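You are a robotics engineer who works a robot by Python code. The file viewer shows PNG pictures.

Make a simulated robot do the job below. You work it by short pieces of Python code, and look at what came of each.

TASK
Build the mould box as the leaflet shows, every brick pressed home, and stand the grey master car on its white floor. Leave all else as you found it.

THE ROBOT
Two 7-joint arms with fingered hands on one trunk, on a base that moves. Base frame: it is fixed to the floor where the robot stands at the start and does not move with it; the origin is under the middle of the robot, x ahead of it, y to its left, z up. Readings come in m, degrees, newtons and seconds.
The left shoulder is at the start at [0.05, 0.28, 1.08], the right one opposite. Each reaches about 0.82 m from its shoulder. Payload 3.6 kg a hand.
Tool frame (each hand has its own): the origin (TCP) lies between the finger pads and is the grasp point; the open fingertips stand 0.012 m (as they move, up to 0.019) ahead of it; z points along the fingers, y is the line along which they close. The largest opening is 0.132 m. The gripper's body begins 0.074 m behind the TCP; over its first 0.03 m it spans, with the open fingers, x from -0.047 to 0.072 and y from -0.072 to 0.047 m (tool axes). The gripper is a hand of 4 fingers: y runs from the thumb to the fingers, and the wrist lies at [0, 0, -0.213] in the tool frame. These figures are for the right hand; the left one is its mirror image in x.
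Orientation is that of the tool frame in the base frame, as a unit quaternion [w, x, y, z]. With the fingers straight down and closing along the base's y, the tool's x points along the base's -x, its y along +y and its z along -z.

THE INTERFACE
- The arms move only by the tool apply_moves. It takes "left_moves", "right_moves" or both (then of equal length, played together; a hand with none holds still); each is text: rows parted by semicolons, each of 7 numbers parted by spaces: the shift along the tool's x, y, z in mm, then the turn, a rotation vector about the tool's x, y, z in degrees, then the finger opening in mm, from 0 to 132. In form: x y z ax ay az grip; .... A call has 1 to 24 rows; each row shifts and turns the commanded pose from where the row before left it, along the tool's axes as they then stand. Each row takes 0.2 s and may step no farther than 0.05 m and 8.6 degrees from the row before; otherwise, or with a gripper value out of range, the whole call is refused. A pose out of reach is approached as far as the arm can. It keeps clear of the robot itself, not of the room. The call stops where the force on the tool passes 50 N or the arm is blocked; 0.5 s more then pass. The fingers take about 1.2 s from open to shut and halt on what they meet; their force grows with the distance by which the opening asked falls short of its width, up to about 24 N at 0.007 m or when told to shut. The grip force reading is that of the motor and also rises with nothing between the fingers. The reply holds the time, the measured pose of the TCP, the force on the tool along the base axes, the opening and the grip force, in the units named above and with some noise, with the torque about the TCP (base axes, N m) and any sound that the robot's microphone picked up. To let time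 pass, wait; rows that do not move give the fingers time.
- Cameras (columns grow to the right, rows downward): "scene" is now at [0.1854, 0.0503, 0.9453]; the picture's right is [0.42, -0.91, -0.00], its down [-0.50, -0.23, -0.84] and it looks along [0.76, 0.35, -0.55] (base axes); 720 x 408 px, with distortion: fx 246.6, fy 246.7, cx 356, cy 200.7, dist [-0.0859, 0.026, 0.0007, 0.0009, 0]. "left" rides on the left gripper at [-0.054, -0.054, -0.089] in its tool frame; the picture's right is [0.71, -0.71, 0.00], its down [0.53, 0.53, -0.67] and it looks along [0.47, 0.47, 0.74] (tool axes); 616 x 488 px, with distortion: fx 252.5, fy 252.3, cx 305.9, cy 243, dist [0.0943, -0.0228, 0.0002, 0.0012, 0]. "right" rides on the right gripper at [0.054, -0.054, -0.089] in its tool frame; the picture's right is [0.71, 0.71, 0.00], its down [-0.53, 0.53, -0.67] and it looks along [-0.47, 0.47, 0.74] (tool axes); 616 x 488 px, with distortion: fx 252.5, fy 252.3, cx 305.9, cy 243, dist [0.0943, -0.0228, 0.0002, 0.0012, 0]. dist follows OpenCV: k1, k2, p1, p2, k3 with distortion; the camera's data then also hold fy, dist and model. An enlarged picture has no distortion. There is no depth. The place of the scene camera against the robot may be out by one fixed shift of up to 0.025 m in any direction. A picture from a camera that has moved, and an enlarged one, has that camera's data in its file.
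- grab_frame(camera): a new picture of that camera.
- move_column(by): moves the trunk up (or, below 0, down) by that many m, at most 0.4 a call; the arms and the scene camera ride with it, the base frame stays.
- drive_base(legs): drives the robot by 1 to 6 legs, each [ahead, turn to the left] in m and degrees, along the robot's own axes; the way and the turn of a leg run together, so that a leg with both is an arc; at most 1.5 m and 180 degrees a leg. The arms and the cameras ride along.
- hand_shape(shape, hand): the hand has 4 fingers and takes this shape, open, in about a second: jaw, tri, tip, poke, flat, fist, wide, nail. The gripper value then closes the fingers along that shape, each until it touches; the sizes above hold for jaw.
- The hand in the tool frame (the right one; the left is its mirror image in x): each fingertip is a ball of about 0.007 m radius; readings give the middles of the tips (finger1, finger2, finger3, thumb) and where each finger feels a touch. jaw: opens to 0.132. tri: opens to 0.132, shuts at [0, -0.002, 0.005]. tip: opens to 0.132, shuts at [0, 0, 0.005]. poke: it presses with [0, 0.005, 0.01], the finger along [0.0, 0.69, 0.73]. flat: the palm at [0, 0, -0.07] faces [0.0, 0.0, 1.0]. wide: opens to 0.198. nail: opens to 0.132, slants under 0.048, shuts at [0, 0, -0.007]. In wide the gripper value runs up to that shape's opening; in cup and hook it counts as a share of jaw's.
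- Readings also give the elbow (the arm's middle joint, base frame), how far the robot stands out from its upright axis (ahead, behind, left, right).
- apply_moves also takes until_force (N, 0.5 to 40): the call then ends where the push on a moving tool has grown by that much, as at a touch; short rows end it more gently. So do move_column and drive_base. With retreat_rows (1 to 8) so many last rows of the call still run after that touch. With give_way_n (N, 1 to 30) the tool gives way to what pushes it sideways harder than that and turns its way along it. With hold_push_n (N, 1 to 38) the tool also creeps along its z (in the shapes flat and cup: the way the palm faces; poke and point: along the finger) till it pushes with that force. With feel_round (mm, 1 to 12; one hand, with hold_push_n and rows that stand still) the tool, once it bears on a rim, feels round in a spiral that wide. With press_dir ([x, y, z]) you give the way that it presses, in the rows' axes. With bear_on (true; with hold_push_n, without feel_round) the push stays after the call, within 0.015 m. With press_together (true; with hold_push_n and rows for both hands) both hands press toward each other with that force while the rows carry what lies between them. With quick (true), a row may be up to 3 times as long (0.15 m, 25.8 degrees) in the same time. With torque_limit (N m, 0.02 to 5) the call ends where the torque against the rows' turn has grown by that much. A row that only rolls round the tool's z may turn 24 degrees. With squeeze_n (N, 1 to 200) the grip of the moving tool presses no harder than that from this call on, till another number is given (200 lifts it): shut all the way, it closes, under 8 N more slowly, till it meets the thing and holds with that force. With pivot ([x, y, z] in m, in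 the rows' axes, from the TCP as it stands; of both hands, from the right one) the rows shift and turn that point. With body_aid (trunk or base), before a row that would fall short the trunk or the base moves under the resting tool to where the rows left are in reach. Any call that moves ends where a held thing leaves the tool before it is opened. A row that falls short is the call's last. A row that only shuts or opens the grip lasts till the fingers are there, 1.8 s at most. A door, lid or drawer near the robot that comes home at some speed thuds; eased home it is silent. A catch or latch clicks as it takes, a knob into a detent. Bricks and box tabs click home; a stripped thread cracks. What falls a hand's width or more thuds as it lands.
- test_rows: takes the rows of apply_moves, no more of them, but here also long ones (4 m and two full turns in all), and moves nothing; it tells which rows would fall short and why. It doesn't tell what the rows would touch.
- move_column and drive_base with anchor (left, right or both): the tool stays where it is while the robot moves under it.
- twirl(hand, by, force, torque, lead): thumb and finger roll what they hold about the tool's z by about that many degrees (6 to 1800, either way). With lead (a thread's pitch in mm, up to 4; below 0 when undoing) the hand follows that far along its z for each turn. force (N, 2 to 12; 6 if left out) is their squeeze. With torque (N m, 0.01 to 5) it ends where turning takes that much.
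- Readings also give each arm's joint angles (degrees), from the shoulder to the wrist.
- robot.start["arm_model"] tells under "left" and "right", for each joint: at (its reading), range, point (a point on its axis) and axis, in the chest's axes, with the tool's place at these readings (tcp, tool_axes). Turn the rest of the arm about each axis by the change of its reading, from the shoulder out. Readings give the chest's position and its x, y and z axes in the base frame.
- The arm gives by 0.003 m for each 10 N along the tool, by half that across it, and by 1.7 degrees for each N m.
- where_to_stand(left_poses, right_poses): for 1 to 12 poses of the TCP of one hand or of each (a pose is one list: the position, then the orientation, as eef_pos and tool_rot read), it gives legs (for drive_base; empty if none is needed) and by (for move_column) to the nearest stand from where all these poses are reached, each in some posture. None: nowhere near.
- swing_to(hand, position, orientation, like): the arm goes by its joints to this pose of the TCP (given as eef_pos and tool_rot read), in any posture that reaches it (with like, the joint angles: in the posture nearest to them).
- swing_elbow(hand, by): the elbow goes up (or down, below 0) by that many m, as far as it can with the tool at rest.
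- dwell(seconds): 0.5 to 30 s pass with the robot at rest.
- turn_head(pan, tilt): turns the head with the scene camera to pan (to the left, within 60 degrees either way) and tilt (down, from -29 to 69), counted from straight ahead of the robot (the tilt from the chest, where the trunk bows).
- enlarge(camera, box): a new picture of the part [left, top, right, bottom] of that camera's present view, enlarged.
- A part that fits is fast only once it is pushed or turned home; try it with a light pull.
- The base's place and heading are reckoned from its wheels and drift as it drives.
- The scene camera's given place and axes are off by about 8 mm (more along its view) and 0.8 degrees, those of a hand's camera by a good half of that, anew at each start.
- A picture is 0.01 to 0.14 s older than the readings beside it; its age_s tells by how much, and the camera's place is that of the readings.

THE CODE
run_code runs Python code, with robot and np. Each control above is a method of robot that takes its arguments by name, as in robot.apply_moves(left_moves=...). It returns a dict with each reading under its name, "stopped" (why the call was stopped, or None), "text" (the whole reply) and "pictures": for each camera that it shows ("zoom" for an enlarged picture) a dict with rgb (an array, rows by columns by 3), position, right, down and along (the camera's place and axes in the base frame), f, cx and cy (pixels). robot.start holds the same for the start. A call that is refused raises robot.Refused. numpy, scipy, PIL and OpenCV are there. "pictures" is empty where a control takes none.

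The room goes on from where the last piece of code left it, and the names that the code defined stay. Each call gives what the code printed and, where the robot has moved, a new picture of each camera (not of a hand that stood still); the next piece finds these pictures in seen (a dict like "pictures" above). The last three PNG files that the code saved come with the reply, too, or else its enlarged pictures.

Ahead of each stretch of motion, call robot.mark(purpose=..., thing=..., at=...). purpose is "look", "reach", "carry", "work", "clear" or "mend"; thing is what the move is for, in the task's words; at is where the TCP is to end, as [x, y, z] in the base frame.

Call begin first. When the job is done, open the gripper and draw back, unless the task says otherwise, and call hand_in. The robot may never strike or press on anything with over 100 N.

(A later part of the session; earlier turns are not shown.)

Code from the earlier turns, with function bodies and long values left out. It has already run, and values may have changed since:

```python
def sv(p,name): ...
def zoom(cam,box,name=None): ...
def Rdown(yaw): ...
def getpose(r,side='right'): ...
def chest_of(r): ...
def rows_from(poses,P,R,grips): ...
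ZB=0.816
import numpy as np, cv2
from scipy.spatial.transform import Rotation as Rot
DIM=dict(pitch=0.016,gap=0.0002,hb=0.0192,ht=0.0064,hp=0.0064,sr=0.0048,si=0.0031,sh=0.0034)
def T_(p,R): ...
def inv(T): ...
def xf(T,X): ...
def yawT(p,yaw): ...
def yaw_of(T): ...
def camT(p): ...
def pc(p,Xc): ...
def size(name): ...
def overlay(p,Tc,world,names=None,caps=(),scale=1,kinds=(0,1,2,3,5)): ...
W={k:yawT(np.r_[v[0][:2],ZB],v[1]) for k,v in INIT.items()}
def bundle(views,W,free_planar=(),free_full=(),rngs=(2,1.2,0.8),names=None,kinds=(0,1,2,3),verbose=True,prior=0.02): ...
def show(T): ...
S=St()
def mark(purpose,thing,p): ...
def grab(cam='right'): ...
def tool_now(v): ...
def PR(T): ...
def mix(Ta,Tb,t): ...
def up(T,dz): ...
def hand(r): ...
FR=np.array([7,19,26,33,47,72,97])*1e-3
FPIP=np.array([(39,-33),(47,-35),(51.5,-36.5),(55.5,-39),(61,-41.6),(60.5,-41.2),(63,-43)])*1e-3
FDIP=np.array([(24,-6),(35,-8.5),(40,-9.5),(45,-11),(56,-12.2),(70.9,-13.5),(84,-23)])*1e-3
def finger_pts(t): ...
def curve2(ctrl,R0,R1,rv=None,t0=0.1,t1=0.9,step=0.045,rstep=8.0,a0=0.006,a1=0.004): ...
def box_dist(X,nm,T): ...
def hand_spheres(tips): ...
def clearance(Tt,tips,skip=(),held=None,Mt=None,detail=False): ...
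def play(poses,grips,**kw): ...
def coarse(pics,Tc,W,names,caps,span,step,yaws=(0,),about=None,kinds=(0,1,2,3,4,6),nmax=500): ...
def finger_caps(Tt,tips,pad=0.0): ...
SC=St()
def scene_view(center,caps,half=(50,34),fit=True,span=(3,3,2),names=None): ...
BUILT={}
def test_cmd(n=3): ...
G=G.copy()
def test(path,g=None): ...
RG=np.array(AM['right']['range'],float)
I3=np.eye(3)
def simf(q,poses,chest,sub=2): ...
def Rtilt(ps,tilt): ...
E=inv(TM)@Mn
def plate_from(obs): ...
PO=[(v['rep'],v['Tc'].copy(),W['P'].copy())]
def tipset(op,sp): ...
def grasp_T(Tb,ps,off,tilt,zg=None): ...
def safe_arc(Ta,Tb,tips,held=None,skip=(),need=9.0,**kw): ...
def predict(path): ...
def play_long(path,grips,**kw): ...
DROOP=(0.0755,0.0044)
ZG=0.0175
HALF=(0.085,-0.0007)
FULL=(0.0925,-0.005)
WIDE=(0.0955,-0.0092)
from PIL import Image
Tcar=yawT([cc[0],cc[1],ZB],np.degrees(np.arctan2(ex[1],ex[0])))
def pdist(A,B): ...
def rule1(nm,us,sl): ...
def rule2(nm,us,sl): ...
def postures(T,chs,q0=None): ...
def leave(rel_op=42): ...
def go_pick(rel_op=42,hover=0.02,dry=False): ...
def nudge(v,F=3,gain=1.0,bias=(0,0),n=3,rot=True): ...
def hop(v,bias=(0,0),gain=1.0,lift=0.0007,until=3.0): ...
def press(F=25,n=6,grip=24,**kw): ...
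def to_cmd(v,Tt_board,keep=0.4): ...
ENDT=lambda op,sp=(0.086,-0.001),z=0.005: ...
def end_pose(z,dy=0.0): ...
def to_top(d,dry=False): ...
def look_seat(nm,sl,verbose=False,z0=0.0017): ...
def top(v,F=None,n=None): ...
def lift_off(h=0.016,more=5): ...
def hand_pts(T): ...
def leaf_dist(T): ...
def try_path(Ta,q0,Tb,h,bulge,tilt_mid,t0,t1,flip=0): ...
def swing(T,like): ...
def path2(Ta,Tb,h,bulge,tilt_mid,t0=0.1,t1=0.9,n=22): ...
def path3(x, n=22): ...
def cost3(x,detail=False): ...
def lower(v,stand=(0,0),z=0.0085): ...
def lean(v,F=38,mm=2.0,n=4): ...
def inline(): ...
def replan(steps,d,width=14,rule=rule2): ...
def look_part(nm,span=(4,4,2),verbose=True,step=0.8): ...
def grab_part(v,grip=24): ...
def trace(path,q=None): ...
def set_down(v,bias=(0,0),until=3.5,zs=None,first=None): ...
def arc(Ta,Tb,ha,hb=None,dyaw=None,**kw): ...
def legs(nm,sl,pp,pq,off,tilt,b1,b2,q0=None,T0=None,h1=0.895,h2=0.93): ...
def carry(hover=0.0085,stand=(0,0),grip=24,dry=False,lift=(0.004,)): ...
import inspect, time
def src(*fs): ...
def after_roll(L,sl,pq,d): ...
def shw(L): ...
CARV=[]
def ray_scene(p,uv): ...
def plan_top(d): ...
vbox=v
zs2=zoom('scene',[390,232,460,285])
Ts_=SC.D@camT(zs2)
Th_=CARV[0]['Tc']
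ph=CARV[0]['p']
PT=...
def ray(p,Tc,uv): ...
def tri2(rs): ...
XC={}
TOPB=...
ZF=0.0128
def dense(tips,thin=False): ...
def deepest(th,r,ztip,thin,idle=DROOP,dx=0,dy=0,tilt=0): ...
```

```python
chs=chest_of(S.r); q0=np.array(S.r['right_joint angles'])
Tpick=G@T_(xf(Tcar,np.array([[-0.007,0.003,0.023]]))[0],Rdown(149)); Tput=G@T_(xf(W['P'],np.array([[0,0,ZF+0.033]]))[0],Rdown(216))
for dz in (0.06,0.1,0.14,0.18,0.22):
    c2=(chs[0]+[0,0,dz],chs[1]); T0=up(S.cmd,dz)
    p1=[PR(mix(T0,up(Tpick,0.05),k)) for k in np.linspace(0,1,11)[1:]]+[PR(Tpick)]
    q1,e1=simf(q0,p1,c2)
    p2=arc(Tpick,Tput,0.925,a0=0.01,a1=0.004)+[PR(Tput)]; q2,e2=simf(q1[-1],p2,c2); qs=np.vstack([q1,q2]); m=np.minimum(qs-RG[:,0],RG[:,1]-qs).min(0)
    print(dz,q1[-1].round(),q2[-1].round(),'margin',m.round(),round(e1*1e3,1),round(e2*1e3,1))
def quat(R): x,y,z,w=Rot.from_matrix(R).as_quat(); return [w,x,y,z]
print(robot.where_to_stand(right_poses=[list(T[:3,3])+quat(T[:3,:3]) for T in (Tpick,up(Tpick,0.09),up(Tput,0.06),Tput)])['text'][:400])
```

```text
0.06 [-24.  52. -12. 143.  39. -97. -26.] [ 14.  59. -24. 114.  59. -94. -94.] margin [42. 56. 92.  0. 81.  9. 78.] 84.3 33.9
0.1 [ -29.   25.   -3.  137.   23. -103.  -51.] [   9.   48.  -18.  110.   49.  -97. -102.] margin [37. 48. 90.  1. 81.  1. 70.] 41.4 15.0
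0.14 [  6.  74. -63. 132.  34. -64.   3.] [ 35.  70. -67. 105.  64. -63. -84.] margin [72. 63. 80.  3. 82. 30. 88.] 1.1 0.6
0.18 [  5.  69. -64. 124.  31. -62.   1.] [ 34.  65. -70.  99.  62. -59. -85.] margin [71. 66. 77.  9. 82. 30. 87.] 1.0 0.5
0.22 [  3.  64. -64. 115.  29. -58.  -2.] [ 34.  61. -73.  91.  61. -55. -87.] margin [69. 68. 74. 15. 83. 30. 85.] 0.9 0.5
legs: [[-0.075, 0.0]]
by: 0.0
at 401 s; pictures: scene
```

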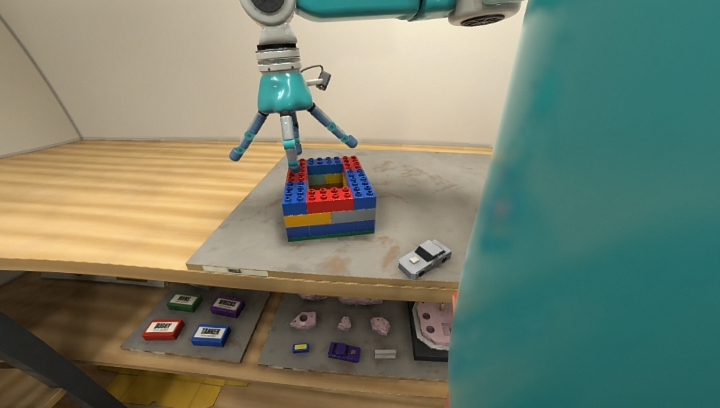

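```python
print(S.r['robot x, y, heading'],S.r['stands out'],S.r['left_eef_pos'],S.r['left_elbow'],S.r['right_elbow'])
hd=np.radians(S.r['robot x, y, heading'][2]); fw=np.array([np.cos(hd),np.sin(hd),0])
for b in (0.10,0.13,0.16,0.2):
    c2=(chs[0]-fw*b,chs[1]); T0=up(S.cmd,0.025); T0[:3,3]-=fw*b
    p1=arc(T0,up(Tpick,0.02),T0[2,3]+0.001,a0=0.011,a1=0.008)+[PR(Tpick)]
    q1,e1=simf(q0,p1,c2)
    p2=arc(Tpick,Tput,0.925,a0=0.01,a1=0.004)+[PR(Tput)]; q2,e2=simf(q1[-1],p2,c2); qs=np.vstack([q1,q2]); m=np.minimum(qs-RG[:,0],RG[:,1]-qs).min(0)
    print(b,T0[:3,3].round(3),q1[-1].round(),q2[-1].round(),'margin',m.round(),round(e1*1e3,1),round(e2*1e3,1),len(p1),len(p2))
print(np.round(G,4))
```

```text
[0.1633, 0.039, 86.0] [0.496, 0.261, 0.631, 0.618] [-0.1897, 0.4603, 1.0498] [-0.3792, 0.2635, 1.1749] [0.7293, 0.1972, 1.1462]
0.1 [0.562 0.323 0.928] [ 31.  85. -56. 138.  67. -73.  -1.] [ 51.  69. -57.  97.  80. -82. -93.] margin [97. 55. 90.  2. 76. 25. 79.] 0.3 0.5 12 14
0.13 [0.56  0.293 0.928] [ 35.  82. -56. 133.  70. -75.  -4.] [ 54.  65. -57.  89.  80. -83. -97.] margin [101.  59.  90.   8.  76.  25.  75.] 0.3 0.5 12 14
0.16 [0.558 0.263 0.928] [ 37.  79. -56. 127.  72. -77.  -7.] [  57.   60.  -58.   80.   80.  -84. -101.] margin [103.  63.  89.  14.  77.  25.  71.] 0.2 0.4 12 14
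0.2 [0.555 0.223 0.928] [ 41.  74. -56. 118.  74. -79. -12.] [  61.   54.  -59.   66.   79.  -84. -108.] margin [107.  68.  88.  22.  77.  24.  64.] 0.2 0.4 12 14
[[ 0.9998 -0.0179  0.     -0.0091]
 [ 0.0179  0.9998  0.     -0.0186]
 [ 0.      0.      1.     -0.0037]
 [ 0.      0.      0.      1.    ]]
at 401 s; pictures: none, as the robot has not moved
```

```python
pl=grab('left'); sv(pl,'c.png'); print(pl['position'],pl['along'],pl['right'],pl['down'])
for k,n in (('right','d.png'),('left','e.png')):
    p=robot.start['pictures'][k]; sv(p,n); print(k,p['position'],p['along'],p['right'],p['down'])
print(robot.start['stands out'])
```

```text
[-0.1313  0.5112  1.1377] [-0.5051 -0.4368 -0.7443] [ 0.6536 -0.7568  0.0006] [-0.5635 -0.4862  0.6678]
right [ 0.3638 -0.0751  1.0829] [ 0.4733  0.4726 -0.7434] [-0.707   0.7072 -0.0006] [0.5256 0.5259 0.6688]
left [0.4478 0.3278 1.0611] [-0.4726  0.4732 -0.7434] [-0.7078 -0.7064  0.0004] [-0.5249  0.5264  0.6688]
[0.498, 0.25, 0.632, 0.359]
at 401 s; pictures: c.png, d.png, e.png
```

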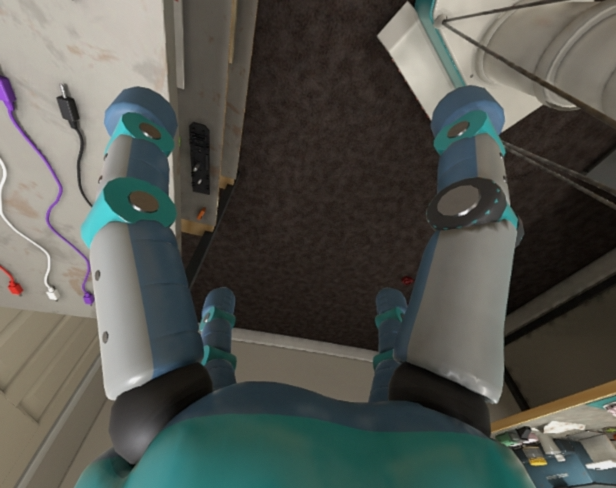

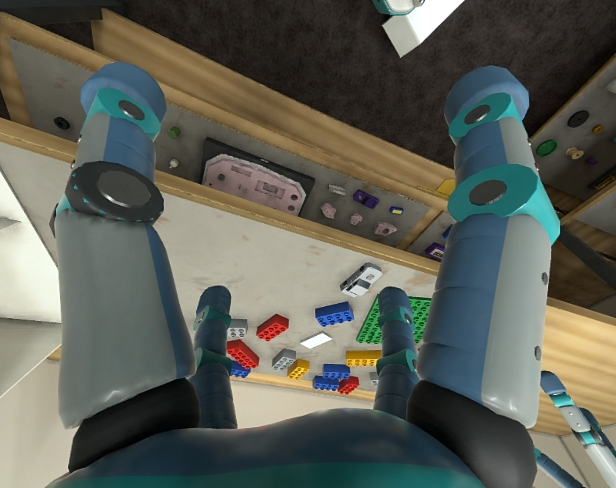

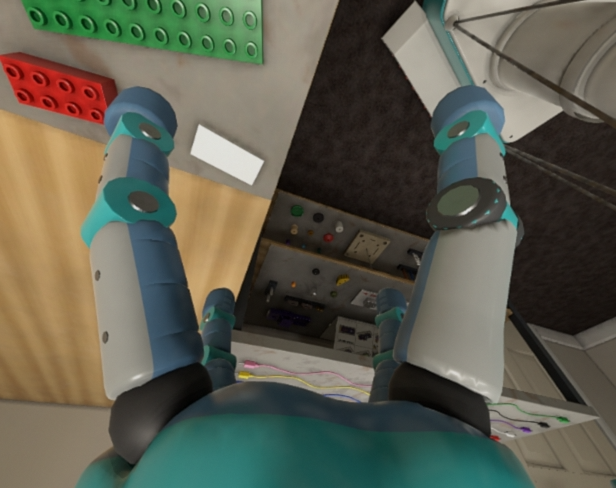

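```python
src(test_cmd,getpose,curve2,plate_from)
mark('reach','grey master car',Tpick[:3,3])
r=play([PR(up(S.cmd,0.01)),PR(up(S.cmd,0.028))],[44,30])
T_before=T_(*getpose(r)); cmd_before=S.cmd.copy()
r=robot.drive_base(legs=[[-0.16,0]]); S.r=r
print(r['stopped'],r['right_eef_pos'],r['robot x, y, heading'],r['right_wrist_force'],[l for l in r['text'].split('\n') if 'heard' in l])
```

```text
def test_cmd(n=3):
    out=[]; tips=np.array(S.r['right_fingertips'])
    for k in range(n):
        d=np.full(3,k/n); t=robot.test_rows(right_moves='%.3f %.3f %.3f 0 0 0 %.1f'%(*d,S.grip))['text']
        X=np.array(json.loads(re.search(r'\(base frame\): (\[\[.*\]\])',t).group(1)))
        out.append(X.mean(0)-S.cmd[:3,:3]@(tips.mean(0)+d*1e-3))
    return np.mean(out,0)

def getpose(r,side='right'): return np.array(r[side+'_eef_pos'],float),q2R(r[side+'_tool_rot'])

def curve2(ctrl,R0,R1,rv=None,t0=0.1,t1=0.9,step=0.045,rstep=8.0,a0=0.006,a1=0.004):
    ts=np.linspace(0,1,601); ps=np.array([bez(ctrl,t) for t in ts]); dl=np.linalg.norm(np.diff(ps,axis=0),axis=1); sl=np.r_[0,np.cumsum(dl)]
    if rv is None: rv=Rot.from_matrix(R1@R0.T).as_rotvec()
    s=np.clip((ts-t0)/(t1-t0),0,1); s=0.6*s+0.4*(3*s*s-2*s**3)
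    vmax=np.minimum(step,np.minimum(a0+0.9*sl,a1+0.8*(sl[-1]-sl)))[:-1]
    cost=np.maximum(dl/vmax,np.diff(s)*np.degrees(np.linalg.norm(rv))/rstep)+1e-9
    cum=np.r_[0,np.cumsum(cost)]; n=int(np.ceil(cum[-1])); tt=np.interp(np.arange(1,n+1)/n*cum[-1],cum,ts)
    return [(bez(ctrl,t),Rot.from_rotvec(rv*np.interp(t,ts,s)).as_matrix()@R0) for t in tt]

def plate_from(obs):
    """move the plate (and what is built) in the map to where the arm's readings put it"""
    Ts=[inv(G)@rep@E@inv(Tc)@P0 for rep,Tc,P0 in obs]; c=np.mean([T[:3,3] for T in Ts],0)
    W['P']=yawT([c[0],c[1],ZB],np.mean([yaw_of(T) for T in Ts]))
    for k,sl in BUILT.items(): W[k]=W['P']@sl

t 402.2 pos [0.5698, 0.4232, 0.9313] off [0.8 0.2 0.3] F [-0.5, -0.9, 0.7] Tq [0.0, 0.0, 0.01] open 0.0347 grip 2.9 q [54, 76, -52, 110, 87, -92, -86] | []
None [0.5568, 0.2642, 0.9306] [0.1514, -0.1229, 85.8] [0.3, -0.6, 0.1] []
at 404 s; pictures: scene, right, left
```

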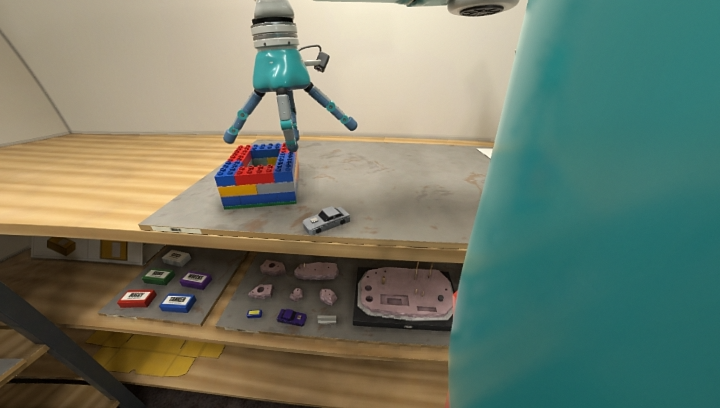

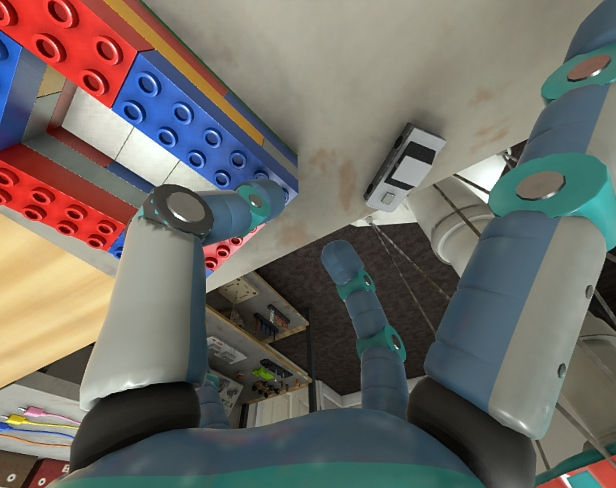

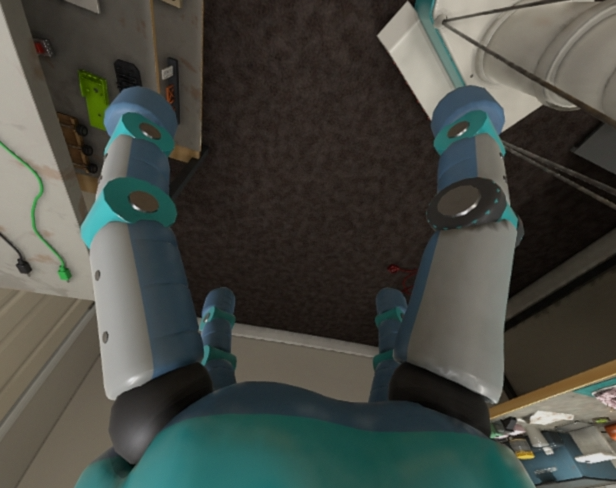

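```python
Rz=Rot.from_euler('z',85.8-86.0,degrees=True).as_matrix(); Tn=T_(*getpose(S.r))
S.cmd=T_(Tn[:3,3]+(cmd_before[:3,3]-T_before[:3,3]),Rz@cmd_before[:3,:3]); S.grip=30
print(S.cmd[:3,3].round(4),test_cmd().round(4), np.degrees(Rot.from_matrix(Tn[:3,:3]@S.cmd[:3,:3].T).as_rotvec()).round(2))
S.cmd[:3,3]=test_cmd()
full=grab('right'); near=['P']+list(BUILT)
v=dict(pics=[zoom('right',b) for b in ([0,0,200,160],[100,40,320,215],[0,110,200,270])],rep=camT(full),full=full,tips=S.r['right_fingertips'],names=near)
v['Tc']=inv(G)@v['rep']@E; v['caps']=finger_caps(tool_now(v),v['tips']); Tc0=v['Tc'].copy()
D,s=coarse(v['pics'],v['Tc'],W,near,v['caps'],(7,7,2),1.0,yaws=(-1,0,1),about=W['P'][:3,3],nmax=350); v['Tc']=inv(D)@v['Tc']
bundle([v],W,rngs=(1.3,0.9,0.6,0.4),kinds=(0,1,2,3,4,6))
print(show(T_(v['Tc'][:3,3]-Tc0[:3,3],v['Tc'][:3,:3]@Tc0[:3,:3].T)),s)
Image.fromarray(overlay(v['pics'][1],v['Tc'],W,caps=v['caps'],scale=1,kinds=(0,1,2,3))).save('a.png')
zc2=zoom('right',[345,115,465,220]); sv(zc2,'c.png'); CARV.append(dict(p=zc2,Tc=v['Tc'].copy(),cam='right'))
zs3=zoom('scene',[295,198,359,240]); sv(zs3,'d.png'); vdrive=v
```

```text
[0.556  0.264  0.9303] [0.556  0.2629 0.9307] [-0.   -0.23 -0.13]
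fit px: {'P': (0.19, 56), 'T4b': (0.15, 86), 'T4a': (0.16, 64), 'R6a': (0.13, 37), 'R4d': (0.34, 10), 'Y6': (0.09, 52), 'Y4b': (0.22, 10), 'G6': (0.87, 50), 'G4b': (0.2, 22), 'R4c': (0.52, 207), 'B6b': (0.73, 587), 'B4b': (0.44, 87), 'R6b': (0.38, 262), 'T4c': (0.22, 10), 'B4a': (0.24, 39), 'B6a': (0.52, 10), 'G4a': (0.09, 18), 'B4d': (0.26, 20)}
([-0.7, 2.1, 0.5], [0.03, 0.07, 0.26]) 0.657781769489139
at 404 s; pictures: scene, a.png, c.png, d.png
```

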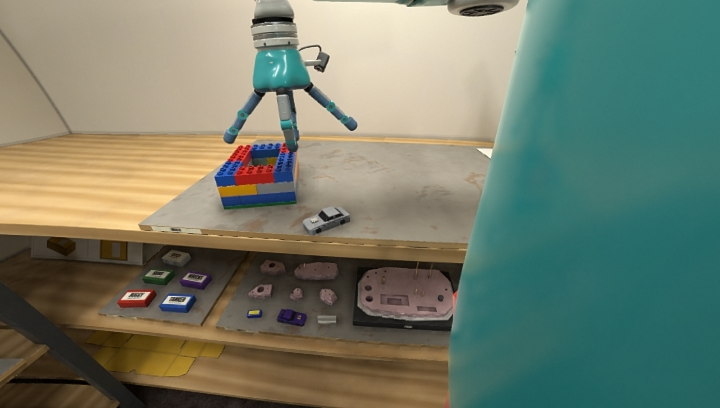

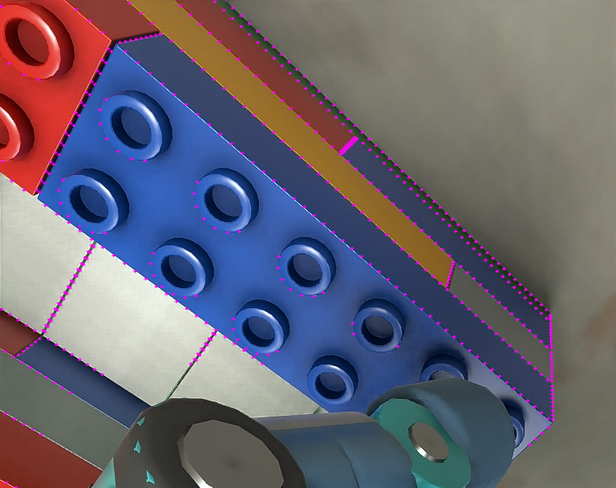

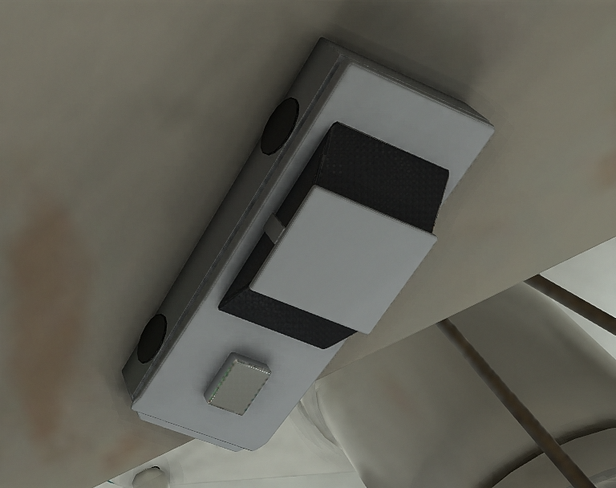

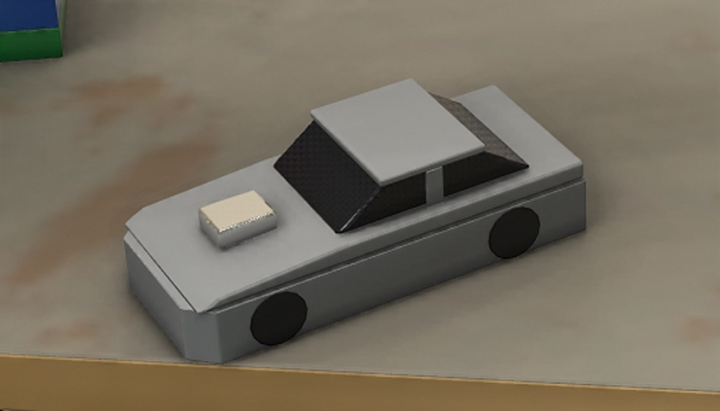

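```python
from scipy.optimize import least_squares
OB=[(CARV[0]['p'],CARV[0]['Tc'],'h',{**{k:b for k,(a,b) in PT.items() if not k.startswith('deckF')},'rbR':(326,436)}),
    (zc2,vdrive['Tc'],'h',dict(roofRR=(315,185),roofRL=(437,237),roofFR=(250,287),roofFL=(368,333),rbR=(335,122),rbL=(449,169),wsR=(219,309),wsL=(325,349),deckRR=(350,63),deckRL=(495,128),botRR=(321,37),scRR=(235,360),scRL=(271,376),scFL=(242,416),scFR=(206,401))),
    (zs2,Ts_,'s',{**{k:a for k,(a,b) in PT.items() if not k.startswith('deckF')},'rbL':(517,153),'botRL':(551,207)}),
    (zs3,SC.D@camT(zs3),'s',dict(roofFR=(311,111),roofFL=(380,181),roofRL=(486,146),roofRR=(411,79),wsR=(274,166),wsL=(339,233),rbL=(529,166),deckRL=(583,163),deckRR=(495,85),botRL=(586,230),scFR=(199,208),scFL=(220,232),scRL=(275,214),scRR=(252,190)))]
nmz=['rf','rr','rw','rz','wx','wz','ww','bx','bz','dz','dw','ow','ox','sf','sr','sw','sz']; x0=[2.4,-16.5,12.1,18,9.4,10.5,11.7,-23,10.5,10,14.3,14.5,-34,26,16.5,3.7,13]
def carpts(x):
    m=dict(zip(nmz,x)); P={}
    for s,sg in (('L',1),('R',-1)):
        P['roofF'+s]=[m['rf'],sg*m['rw'],m['rz']];P['roofR'+s]=[m['rr'],sg*m['rw'],m['rz']];P['ws'+s]=[m['wx'],sg*m['ww'],m['wz']];P['rb'+s]=[m['bx'],sg*m['ww'],m['bz']]
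        P['deckR'+s]=[-33.5,sg*m['dw'],m['dz']];P['botR'+s]=[m['ox'],sg*m['ow'],0];P['scF'+s]=[m['sf'],sg*m['sw'],m['sz']];P['scR'+s]=[m['sr'],sg*m['sw'],m['sz']]
    return {k:np.array(p)*1e-3 for k,p in P.items()}
def pose_(y,kind): return Tcar@(yawT([y[0]*1e-3,y[1]*1e-3,0],y[2]) if kind=='h' else T_(np.array(y[:3])*1e-3,Rot.from_rotvec(np.radians(y[3:6])).as_matrix()))
def prj(p,Tc,X): L=xf(inv(Tc),X); return np.c_[p['cx']+p['f']*L[:,0]/L[:,2],p['cy']+p['f']*L[:,1]/L[:,2]]
def resid(x):
    P=carpts(x[:17]); i=17; out=[]
    for p,Tc,kind,ob in OB:
        n=3 if kind=='h' else 6; T=pose_(x[i:i+n],kind)
        if kind=='s': out.append(x[i+3:i+6]*1.0)
        i+=n; ks=list(ob); out.append((prj(p,Tc,xf(T,np.array([P[k] for k in ks])))-np.array([ob[k] for k in ks])).ravel())
    return np.concatenate(out)
sol=least_squares(resid,np.r_[x0,np.zeros(18)],loss='soft_l1',f_scale=1.5); CM=dict(zip(nmz,sol.x[:17].round(2).tolist())); print(CM,np.sqrt(np.mean(sol.fun**2)),sol.x[17:].round(1))
CARP=carpts(sol.x[:17]); Tcar_new=pose_(sol.x[20:23],'h'); print(Tcar_new[:3,3],yaw_of(Tcar_new))
print('slopes from upright',np.degrees(np.arctan2(CM['wx']-CM['rf'],CM['rz']-CM['wz'])),np.degrees(np.arctan2(CM['rr']-CM['bx'],CM['rz']-CM['bz'])))
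```

```text
{'rf': 2.1, 'rr': -16.65, 'rw': 12.18, 'rz': 21.25, 'wx': 9.55, 'wz': 13.96, 'ww': 11.49, 'bx': -25.09, 'bz': 13.94, 'dz': 13.23, 'dw': 14.33, 'ow': 14.85, 'ox': -33.64, 'sf': 25.99, 'sr': 16.61, 'sw': 3.79, 'sz': 16.02} 0.9898311199329016 [ 1.9  2.3 -0.5 -1.5  2.1  0.1 -1.5  2.3 -0.3  0.3 -0.2 -0.1 -6.   1.6
  1.   0.2  0.1  0.1]
[0.535  0.1953 0.816 ] 149.47312756107422
slopes from upright 45.62191076625563 49.10371317681896
at 404 s; pictures: none, as the robot has not moved
```

```python
from scipy.optimize import differential_evolution
Tcar=Tcar_new
# box in the plate's frame, mm; z from the white floor
RIM=51.2; STUD=np.array([[80-8-16*i,64-8-16*j] for i in range(10) for j in range(8) if not(2<=i<8 and 2<=j<6)],float)
def box_sd(X):
    ax,ay,z=np.abs(X[:,0]),np.abs(X[:,1]),X[:,2]; d=[]
    for lo,hi in (((48.25,-99),(79.75,63.75)),((-99,32.25),(79.75,63.75))):
        q=np.c_[np.maximum(lo[0]-ax,ax-hi[0]),np.maximum(lo[1]-ay,ay-hi[1]),z-RIM]; d.append(np.linalg.norm(np.maximum(q,0),axis=1)+np.minimum(q.max(1),0))
    rr=np.linalg.norm(X[:,None,:2]-STUD[None],axis=2).min(1)-4.7; q=np.c_[rr,z-RIM-4]; d.append(np.linalg.norm(np.maximum(q,0),axis=1)+np.minimum(q.max(1),0))
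    return np.min(d,0)
CARX=np.array([[x,s*y,z] for s in (1,-1) for x,y,zs in ((-33.6,14.8,(0,13)),(35,11,(0,10)),(31,14.8,(0,10))) for z in zs],float)
def hand_in_car(c,psi,tilt):
    R=Rtilt(psi,tilt) if psi==90 else Rot.from_euler('y',tilt,degrees=True).as_matrix()@Rdown(0); return T_(np.array(c,float)-R[:,2]*4.5,R)
def best_place(Mh,r,pitch=(0,0),thin=False,idle=DROOP,th=(-32,32),seed=0):
    X,R,I=dense([[idle[0],0,idle[1]],[0,r*1e-3,.0045],[-idle[0],0,idle[1]],[0,-r*1e-3,.0045]],thin); X=xf(Mh,X[::2]*1e3); R=R[::2]*1e3; I=I[::2]
    def place(y): return T_(np.array([y[0],y[1],y[2]]),Rot.from_euler('ZY',[y[3],y[4]],degrees=True).as_matrix())
    def f(y):
        T=place(y); C=xf(T,CARX); d=box_sd(xf(T,X))-R
        flat=np.abs(xf(yawT([0,0,0],y[3]),CARX)).max(0)
        pen=max(0,-d.min())+max(0,-C[:,2].min())+max(0,np.abs(C[:,0]).max()-46.5)+max(0,np.abs(C[:,1]).max()-30.5)+max(0,flat[1]-29)
        return xf(T,np.array([[-2,0,8.]]))[0,2]-8+pen*6
    s=differential_evolution(f,[(-25,25),(-12,12),(0,55),th,(pitch[0],pitch[1]+1e-6)],seed=seed,maxiter=70,popsize=12,tol=1e-3,polish=False)
    T=place(s.x); d=box_sd(xf(T,X))-R; C=xf(T,CARX)
    return round(s.fun,1),s.x.round(1).tolist(),'low corner %.1f high %.1f'%(C[:,2].min(),C[C[:,2].argsort()][:,2][[0]].max() if False else xf(T,CARX[CARX[:,2]==0])[:,2].max()),[round(float(d[I==i].min()),1) for i in range(4)]
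t0=time.time()
a=np.array([9.8,0,23.2]); b=np.array([-40.5,0,9.0]); tl=-np.degrees(np.arctan2(a[2]-b[2],a[0]-b[0])); MA2=hand_in_car((a+b)/2,0,tl); rA2=np.linalg.norm(a-b)/2
print(tl,rA2,xf(MA2,np.array([[0,rA2,4.5],[0,-rA2,4.5]])).round(1))
print('tail+windscreen level',best_place(MA2,rA2)); print('tail+windscreen pitched',best_place(MA2,rA2,pitch=(-25,35)))
for gx,tilt in ((-7,0),(-15,10),(-15,-10),(0,10),(0,-10)):
    M=hand_in_car([gx,0,19.],90,tilt); print('cabin sides',gx,tilt,best_place(M,18.8))
print(time.time()-t0)
```

```text
-15.764700217692749 26.13297725097544 [[  9.8   0.   23.2]
 [-40.5   0.    9. ]]
tail+windscreen level (np.float64(40.5), [10.0, 4.7, 40.5, 23.1, 0.0], 'low corner 40.5 high 40.5', [0.0, 20.0, 1.9, 0.0])
tail+windscreen pitched (np.float64(19.1), [-3.7, -0.6, 19.1, -11.3, 28.0], 'low corner 2.7 high 34.9', [0.1, 0.1, 0.0, 0.1])
cabin sides -7 0 (np.float64(39.1), [-4.4, -2.0, 39.1, 1.9, 0.0], 'low corner 39.1 high 39.1', [3.0, 5.9, 0.0, 3.2])
cabin sides -15 10 (np.float64(49.2), [-9.9, -1.6, 49.2, 28.2, 0.0], 'low corner 49.2 high 49.2', [22.0, 16.3, 0.0, 10.1])
cabin sides -15 -10 (np.float64(31.6), [-7.5, -4.1, 31.6, -14.3, 0.0], 'low corner 31.6 high 31.6', [6.0, 0.0, 2.2, 0.0])
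cabin sides 0 10 (np.float64(43.8), [11.5, 0.1, 30.5, 0.0, 0.0], 'low corner 30.5 high 30.5', [2.4, -2.2, -2.2, -2.1])
cabin sides 0 -10 (np.float64(36.8), [-12.9, -0.6, 33.4, -0.0, 0.0], 'low corner 33.4 high 33.4', [-0.6, 0.9, 4.4, 0.3])
33.48668193817139
at 404 s; pictures: none, as the robot has not moved
```

```python
t0=time.time()
for g,r_,tilt in (([-15,0,19.],18.8,-10),([-15,0,19.],18.8,0),([-15,0,19.],18.8,10),([-28,0,9.5],21.3,0),([-28,0,9.5],21.3,-4),([27,0,8.5],21.3,0)):
    M=hand_in_car(g,90,tilt); print('sides',g,tilt,best_place(M,r_,pitch=(-45,45)))
a=np.array([11.5,0,22.0]); b=np.array([-26.0,0,22.0]); MA=hand_in_car((a+b)/2,0,0)
print('windows',best_place(MA,18.75),best_place(MA,18.75,pitch=(-25,25)))
print(time.time()-t0)
```

```text
sides [-15, 0, 19.0] -10 (np.float64(31.1), [-8.6, 3.6, 31.1, 13.2, 2.2], 'low corner 29.7 high 32.4', [7.0, 0.0, -0.0, 0.0])
sides [-15, 0, 19.0] 0 (np.float64(33.8), [2.9, 0.0, 34.1, -0.1, -7.3], 'low corner 29.8 high 38.6', [1.1, 0.0, 0.1, 0.1])
sides [-15, 0, 19.0] 10 (np.float64(35.6), [-7.7, -5.7, 36.4, -20.5, -14.7], 'low corner 27.8 high 45.3', [8.2, 0.0, 0.1, 0.0])
sides [-28, 0, 9.5] 0 (np.float64(31.1), [-17.2, -0.0, 31.2, -0.0, 29.3], 'low corner 14.1 high 47.6', [37.2, 0.0, 0.0, 0.0])
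sides [-28, 0, 9.5] -4 (np.float64(29.9), [-18.1, 0.0, 30.1, 0.0, 32.3], 'low corner 11.4 high 48.1', [36.5, 0.0, 0.0, 0.0])
sides [27, 0, 8.5] 0 (np.float64(31.6), [13.9, 3.7, 33.4, -19.2, -28.6], 'low corner 17.3 high 50.2', [-0.0, 0.3, 32.4, 0.1])
windows (np.float64(13.1), [6.8, -0.0, 13.1, -0.2, 0.0], 'low corner 13.1 high 13.1', [0.0, 1.3, 0.0, 0.5]) (np.float64(12.8), [-1.3, -0.0, 12.6, -0.8, 7.5], 'low corner 8.1 high 17.0', [0.0, 0.4, 0.0, 0.5])
43.85207653045654
at 404 s; pictures: none, as the robot has not moved
```

```python
old=W['P'].copy(); PO.append((vdrive['rep'],vdrive['Tc'].copy(),W['P'].copy())); plate_from(PO[-1:]); Dm=W['P']@inv(old); Tcar=Dm@Tcar
print(W['P'][:3,3].round(4),round(yaw_of(W['P']),1),Tcar[:3,3].round(4),round(yaw_of(Tcar),1))
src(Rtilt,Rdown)
for gx in (-13,-15):
  for tau in (10,12):
    M=hand_in_car([gx,0,20.3],90,-tau); 
    for thin in (False,True):
      out=[]
      for idle in ((0.073,0.005),DROOP):
        X,R,I=dense([[idle[0],0,idle[1]],[0,.0185,.0045],[-idle[0],0,idle[1]],[0,-.0185,.0045]],thin); X=xf(M,X*1e3); R=R*1e3
        for th,dy in ((0,0),(8,2.5),(14,4)):
          for tailgap in (5,):
            Rz_=yawT([0,0,0],th); dx=-48.25+tailgap-xf(Rz_,CARX)[:,0].min(); best=None
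            for dy in np.arange(-1,7,0.5):
              for z in np.arange(40,15,-0.5):
                d=box_sd(xf(yawT([dx,dy,z],th),X))-R
                if d.min()<0: break
              if best is None or z<best[0]: best=(float(z),float(dy),int(I[d.argmin()]))
            out.append((th,)+best)
      print(gx,tau,thin,out)
print(M.round(2))
```

```text
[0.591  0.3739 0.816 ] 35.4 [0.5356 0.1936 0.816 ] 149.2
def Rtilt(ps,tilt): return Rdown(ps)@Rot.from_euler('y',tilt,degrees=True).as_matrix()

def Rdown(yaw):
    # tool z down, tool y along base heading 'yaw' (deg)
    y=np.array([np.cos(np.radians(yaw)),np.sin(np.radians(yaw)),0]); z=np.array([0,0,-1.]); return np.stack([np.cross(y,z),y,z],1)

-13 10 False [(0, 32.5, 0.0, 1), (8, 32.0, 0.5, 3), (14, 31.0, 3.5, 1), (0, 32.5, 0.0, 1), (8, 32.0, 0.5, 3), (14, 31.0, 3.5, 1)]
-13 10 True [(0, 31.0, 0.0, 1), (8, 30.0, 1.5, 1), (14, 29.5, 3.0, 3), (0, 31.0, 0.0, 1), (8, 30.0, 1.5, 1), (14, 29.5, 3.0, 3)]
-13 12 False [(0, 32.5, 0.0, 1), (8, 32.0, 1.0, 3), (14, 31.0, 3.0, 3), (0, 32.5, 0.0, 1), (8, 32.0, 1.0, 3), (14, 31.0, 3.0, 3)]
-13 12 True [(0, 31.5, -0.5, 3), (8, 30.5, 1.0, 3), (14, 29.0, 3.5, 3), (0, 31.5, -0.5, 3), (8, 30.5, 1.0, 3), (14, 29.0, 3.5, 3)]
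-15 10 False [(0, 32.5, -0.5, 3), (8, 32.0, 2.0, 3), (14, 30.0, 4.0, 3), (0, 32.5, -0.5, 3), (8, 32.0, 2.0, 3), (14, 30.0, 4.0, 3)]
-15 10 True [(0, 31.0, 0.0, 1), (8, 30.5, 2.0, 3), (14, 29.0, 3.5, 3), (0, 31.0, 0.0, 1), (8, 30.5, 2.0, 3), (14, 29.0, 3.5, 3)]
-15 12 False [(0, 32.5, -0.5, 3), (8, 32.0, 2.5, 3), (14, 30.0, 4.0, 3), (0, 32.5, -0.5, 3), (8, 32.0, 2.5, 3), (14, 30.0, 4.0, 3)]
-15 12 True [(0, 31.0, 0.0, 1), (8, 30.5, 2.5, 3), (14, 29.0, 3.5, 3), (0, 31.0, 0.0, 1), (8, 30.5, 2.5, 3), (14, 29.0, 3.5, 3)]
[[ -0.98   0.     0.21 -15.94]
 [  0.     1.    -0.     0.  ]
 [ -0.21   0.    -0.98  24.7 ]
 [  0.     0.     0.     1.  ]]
at 404 s; pictures: none, as the robot has not moved
```

```python
CPSI=yaw_of(Tcar)+90; CT=-11; CZ=0.0206; COFF=0.013
def car_grasp(): return grasp_T(Tcar,yaw_of(Tcar)+90,COFF,CT,CZ)
Tg=G@car_grasp(); Th=up(Tg,0.018)
path,h,c=safe_arc(S.cmd,Th,tipset(38,FULL),a0=0.011,a1=0.008) if False else (arc(S.cmd,Th,S.cmd[2,3]-0.002,S.cmd[2,3]-0.02,a0=0.011,a1=0.008),0,0)
print(len(path),predict(path+[PR(Tg)]),[clearance(inv(G)@T_(*p),tipset(38,FULL))[:2] for p in path+[PR(Tg)]])
print(test(path+[PR(Tg)],38))
for sp in (FULL,HALF,DROOP): X,R,I=hand_spheres(tipset(30,sp)); print('over board',round((xf(car_grasp(),X)[:,2]-R).min()*1e3-ZB*1e3,1))
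Mc=inv(car_grasp())@Tcar
def car_place(z,th=12,dx=-0.007,dy=None):
    dy=-COFF*np.sin(np.radians(th)) if dy is None else dy
    return W['P']@yawT([dx,-dy,ZF+z],th)
Tp=car_place(0.029)@inv(Mc); print('tips in box',xf(inv(W['P'])@Tp,np.array([[0,0,0.0045]]))*1e3,'psi',np.degrees(np.arctan2(Tp[1,1],Tp[0,1])))
q1,e=simf(S.r['right_joint angles'],path+[PR(Tg)],chest_of(S.r)); p2=arc(Tg,G@up(Tp,0.03),0.945,a0=0.01,a1=0.004)+[PR(G@Tp)]; trace(p2,q1[-1])
X,R,I=dense(tipset(23,(0.073,0.005))); d=box_sd(xf(inv(W['P']@T_([0,0,ZF],I3))@Tp,X)*1e3)-R*1e3; print([round(d[I==i].min(),1) for i in range(4)])
print(np.round(xf(inv(W['P'])@car_place(0.0),CARX*1e-3)[:,:2]*1e3).min(0),np.round(xf(inv(W['P'])@car_place(0.0),CARX*1e-3)[:,:2]*1e3).max(0))
```

```text
6 ([31, 88, -53, 127, 77, -59, -106], 'least margin 14 (j4)', 'err 0.8') [(37.4, 'B6b'), (39.4, 'B6b'), (47.6, 'B6b'), (44.3, 'car'), (24.6, 'car'), (15.0, 'car'), (3.1, 'car')]
every row is in reach
over board 5.8
over board 3.0
over board -0.2
tips in box [[-19.8092  -0.0198  62.8908]] psi 137.42390622995487
[[32, 89, -52, 128, 80, -60, -106], [34, 93, -50, 130, 85, -62, -106], [36, 94, -48, 131, 87, -64, -98], [38, 94, -47, 131, 87, -66, -90], [40, 92, -46, 129, 87, -69, -82], [42, 90, -46, 127, 86, -71, -74], [44, 88, -46, 125, 84, -74, -66], [46, 85, -47, 122, 83, -76, -59], [48, 82, -47, 119, 81, -79, -52], [50, 79, -48, 116, 80, -81, -45], [52, 76, -49, 112, 78, -84, -38], [54, 74, -49, 109, 76, -86, -32], [55, 71, -50, 105, 75, -87, -25], [56, 68, -51, 102, 73, -89, -19], [57, 66, -51, 100, 72, -90, -12], [56, 65, -52, 98, 71, -89, -10], [56, 65, -52, 98, 70, -89, -10], [53, 63, -54, 97, 68, -86, -10]] 0.5
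[np.float64(2.7), np.float64(-1.4), np.float64(2.3), np.float64(-0.9)]
[-43. -19.] [30. 24.]
at 404 s; pictures: scene
```

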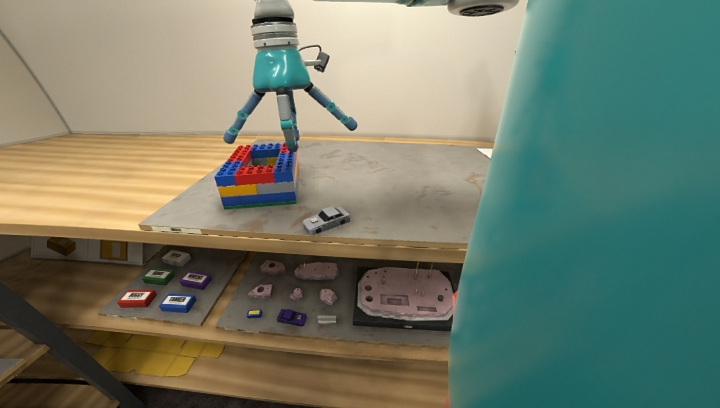

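```python
mark('reach','grey master car',Tg[:3,3])
r=play(path,38); S.free=False
def look_car():
    full=grab('right'); Tc=inv(G)@camT(full)@E
    uv=pc(full,xf(inv(Tc)@Tcar,np.array([[x,y,z] for x in (-.036,.037) for y in (-.016,.016) for z in (0,.022)])))
    lo=np.maximum(uv.min(0)-8,0); hi=np.minimum(uv.max(0)+8,[616,488]); p=zoom('right',[int(lo[0]),int(lo[1]),int(hi[0]),int(hi[1])])
    return dict(p=p,Tc=Tc,full=full,rep=camT(full))
CE=[('roofFL','roofFR'),('roofFR','roofRR'),('roofRR','roofRL'),('roofRL','roofFL'),('wsL','wsR'),('rbL','rbR'),('rbL','roofRL'),('rbR','roofRR'),('wsL','roofFL'),('wsR','roofFR'),('rbL','wsL'),('rbR','wsR'),('deckRL','deckRR'),('botRL','botRR'),('scFL','scFR'),('scFR','scRR'),('scRR','scRL'),('scRL','scFL')]
def draw_car(c,T,name='a.png',s=1.5):
    im=cv2.resize(c['p']['rgb'],None,fx=s,fy=s,interpolation=cv2.INTER_CUBIC).copy(); U={k:prj(c['p'],c['Tc'],xf(T,x[None]))[0] for k,x in CARP.items()}
    for a,b in CE:
        for t in np.linspace(0,1,16): u=((U[a]*(1-t)+U[b]*t)+0.5)*s-0.5; cv2.circle(im,(int(round(u[0])),int(round(u[1]))),1,(255,0,255),-1)
    Image.fromarray(im).save(name); return {k:u.round().astype(int).tolist() for k,u in U.items()}
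c1=look_car(); print(draw_car(c1,Tcar,s=1)); sv(c1['p'],'c.png')
```

```text
t 405.7 pos [0.5366, 0.179, 0.8574] off [1.5 1.3 1.6] F [0.4, 0.1, -0.2] Tq [-0.01, 0.03, -0.03] open 0.0385 grip 0.1 q [32, 90, -51, 129, 80, -61, -106] | []
{'roofFL': [334, 370], 'roofRL': [422, 317], 'wsL': [307, 355], 'rbL': [465, 255], 'deckRL': [523, 235], 'botRL': [525, 182], 'scFL': [211, 379], 'scRL': [245, 356], 'roofFR': [219, 281], 'roofRR': [304, 215], 'wsR': [203, 276], 'rbR': [358, 153], 'deckRR': [389, 99], 'botRR': [396, 45], 'scFR': [178, 355], 'scRR': [211, 331]}
at 406 s; pictures: scene, right, a.png, c.png
```

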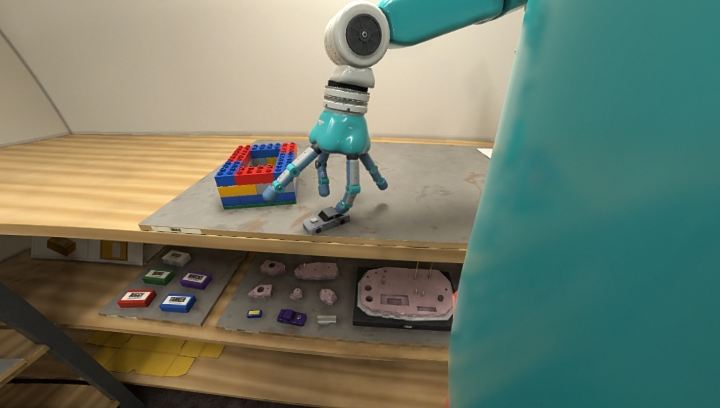

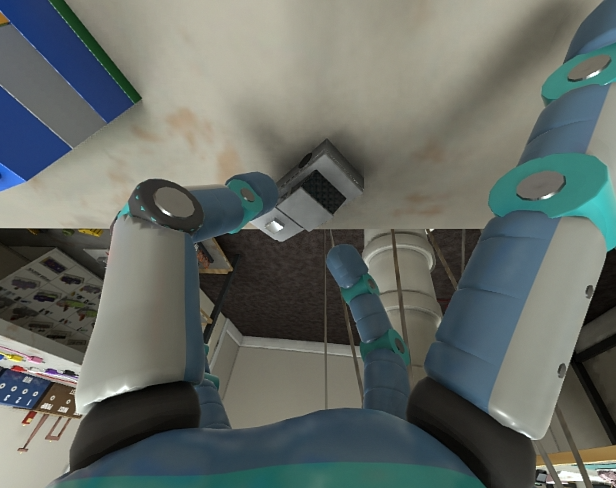

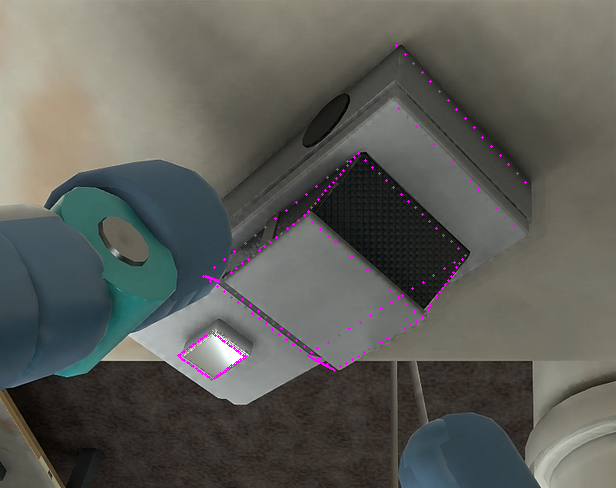

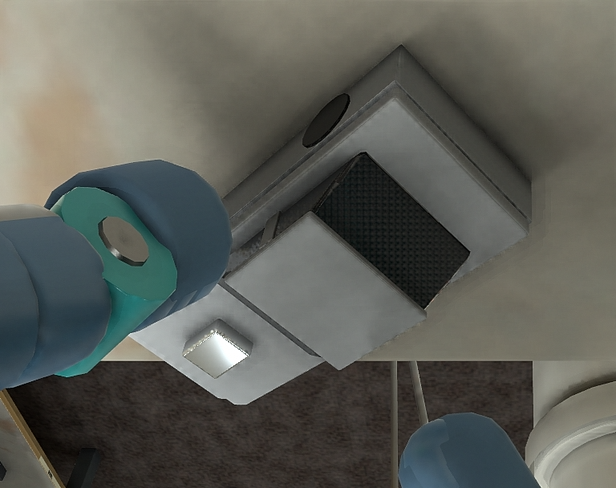

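```python
def fit_car(c,ob,T0,full6=False):
    ks=list(ob); P=np.array([CARP[k] for k in ks]); U=np.array([ob[k] for k in ks],float)
    mk=lambda y:T0@T_(y[:3]*1e-3,Rot.from_rotvec(np.radians([y[4],y[5],y[3]] if full6 else [0,0,y[3]])).as_matrix())
    s=least_squares(lambda y:(prj(c['p'],c['Tc'],xf(mk(y),P))-U).ravel(),np.zeros(6 if full6 else 4),loss='soft_l1'); print('car fit',s.x.round(2),'px',np.sqrt(np.mean(s.fun**2)).round(2)); return mk(s.x)
Tseen=fit_car(c1,dict(roofRR=(310,212),roofRL=(427,316),roofFL=(339,371),roofFR=(224,279),rbR=(363,151),rbL=(470,254),deckRR=(395,96),deckRL=(528,233),botRR=(401,44),botRL=(531,181),scFR=(182,353),scRR=(215,330),scRL=(249,355),scFL=(214,379)),Tcar)
Tgs=grasp_T(Tseen,yaw_of(Tseen)+90,COFF,CT,CZ); Tc_=to_cmd(c1,Tgs); h=S.cmd[2,3]-Tc_[2,3]; print('step',np.round((Tc_[:3,3]-S.cmd[:3,3])*1e3,1))
if abs(h-0.018)<0.004:
    r=play([PR(up(Tc_,h*k)) for k in (0.55,0.2,0.03,0)],38)
    if np.linalg.norm(r['right_wrist_force'])<2 and not r['stopped'] and not r.get('right_touch'):
        r=play([PR(Tc_)],17); hand(r)
    c2=look_car(); print(draw_car(c2,Tseen,s=1)); sv(c2['p'],'c.png'); sv(zoom('scene',[290,180,370,240]),'d.png')
```

```text
car fit [-0.71  0.3  -0.11 -0.06] px 0.74
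step [  1.   -1.  -17.5]
t 406.9 pos [0.5358, 0.1763, 0.8381] off [-0.3 -0.4 -0.2] F [0.4, -0.2, 0.6] Tq [-0.01, -0.03, 0.01] open 0.0385 grip 0.0 q [30, 88, -52, 127, 78, -59, -106] | []
t 408.6 pos [0.5356, 0.1763, 0.8386] off [-0.5 -0.4  0.3] F [-0.7, -0.4, 0.3] Tq [0.0, 0.0, 0.01] open 0.0093 grip 23.9 q [30, 88, -52, 127, 78, -59, -106] | ['right_mean force: [-0.2, -0.26, 0.75]', 'stopped in row 1 (right hand): the held thing left the tool; the commanded pose is now the measured one']
t 408.6 open 0.0093 grip 23.9 tips [[89.9, -0.4, -5.3], [0.0, 1.5, -2.2], [-90.7, 0.5, -5.9], [0.3, -6.8, 1.6]] touch None
{'roofFL': [337, 376], 'roofRL': [429, 329], 'wsL': [309, 355], 'rbL': [475, 263], 'deckRL': [538, 244], 'botRL': [541, 182], 'scFL': [209, 377], 'scRL': [244, 356], 'roofFR': [213, 289], 'roofRR': [302, 228], 'wsR': [198, 277], 'rbR': [359, 161], 'deckRR': [393, 107], 'botRR': [402, 43], 'scFR': [173, 354], 'scRR': [207, 332]}
at 410 s; pictures: scene, right, a.png, c.png, d.png
```

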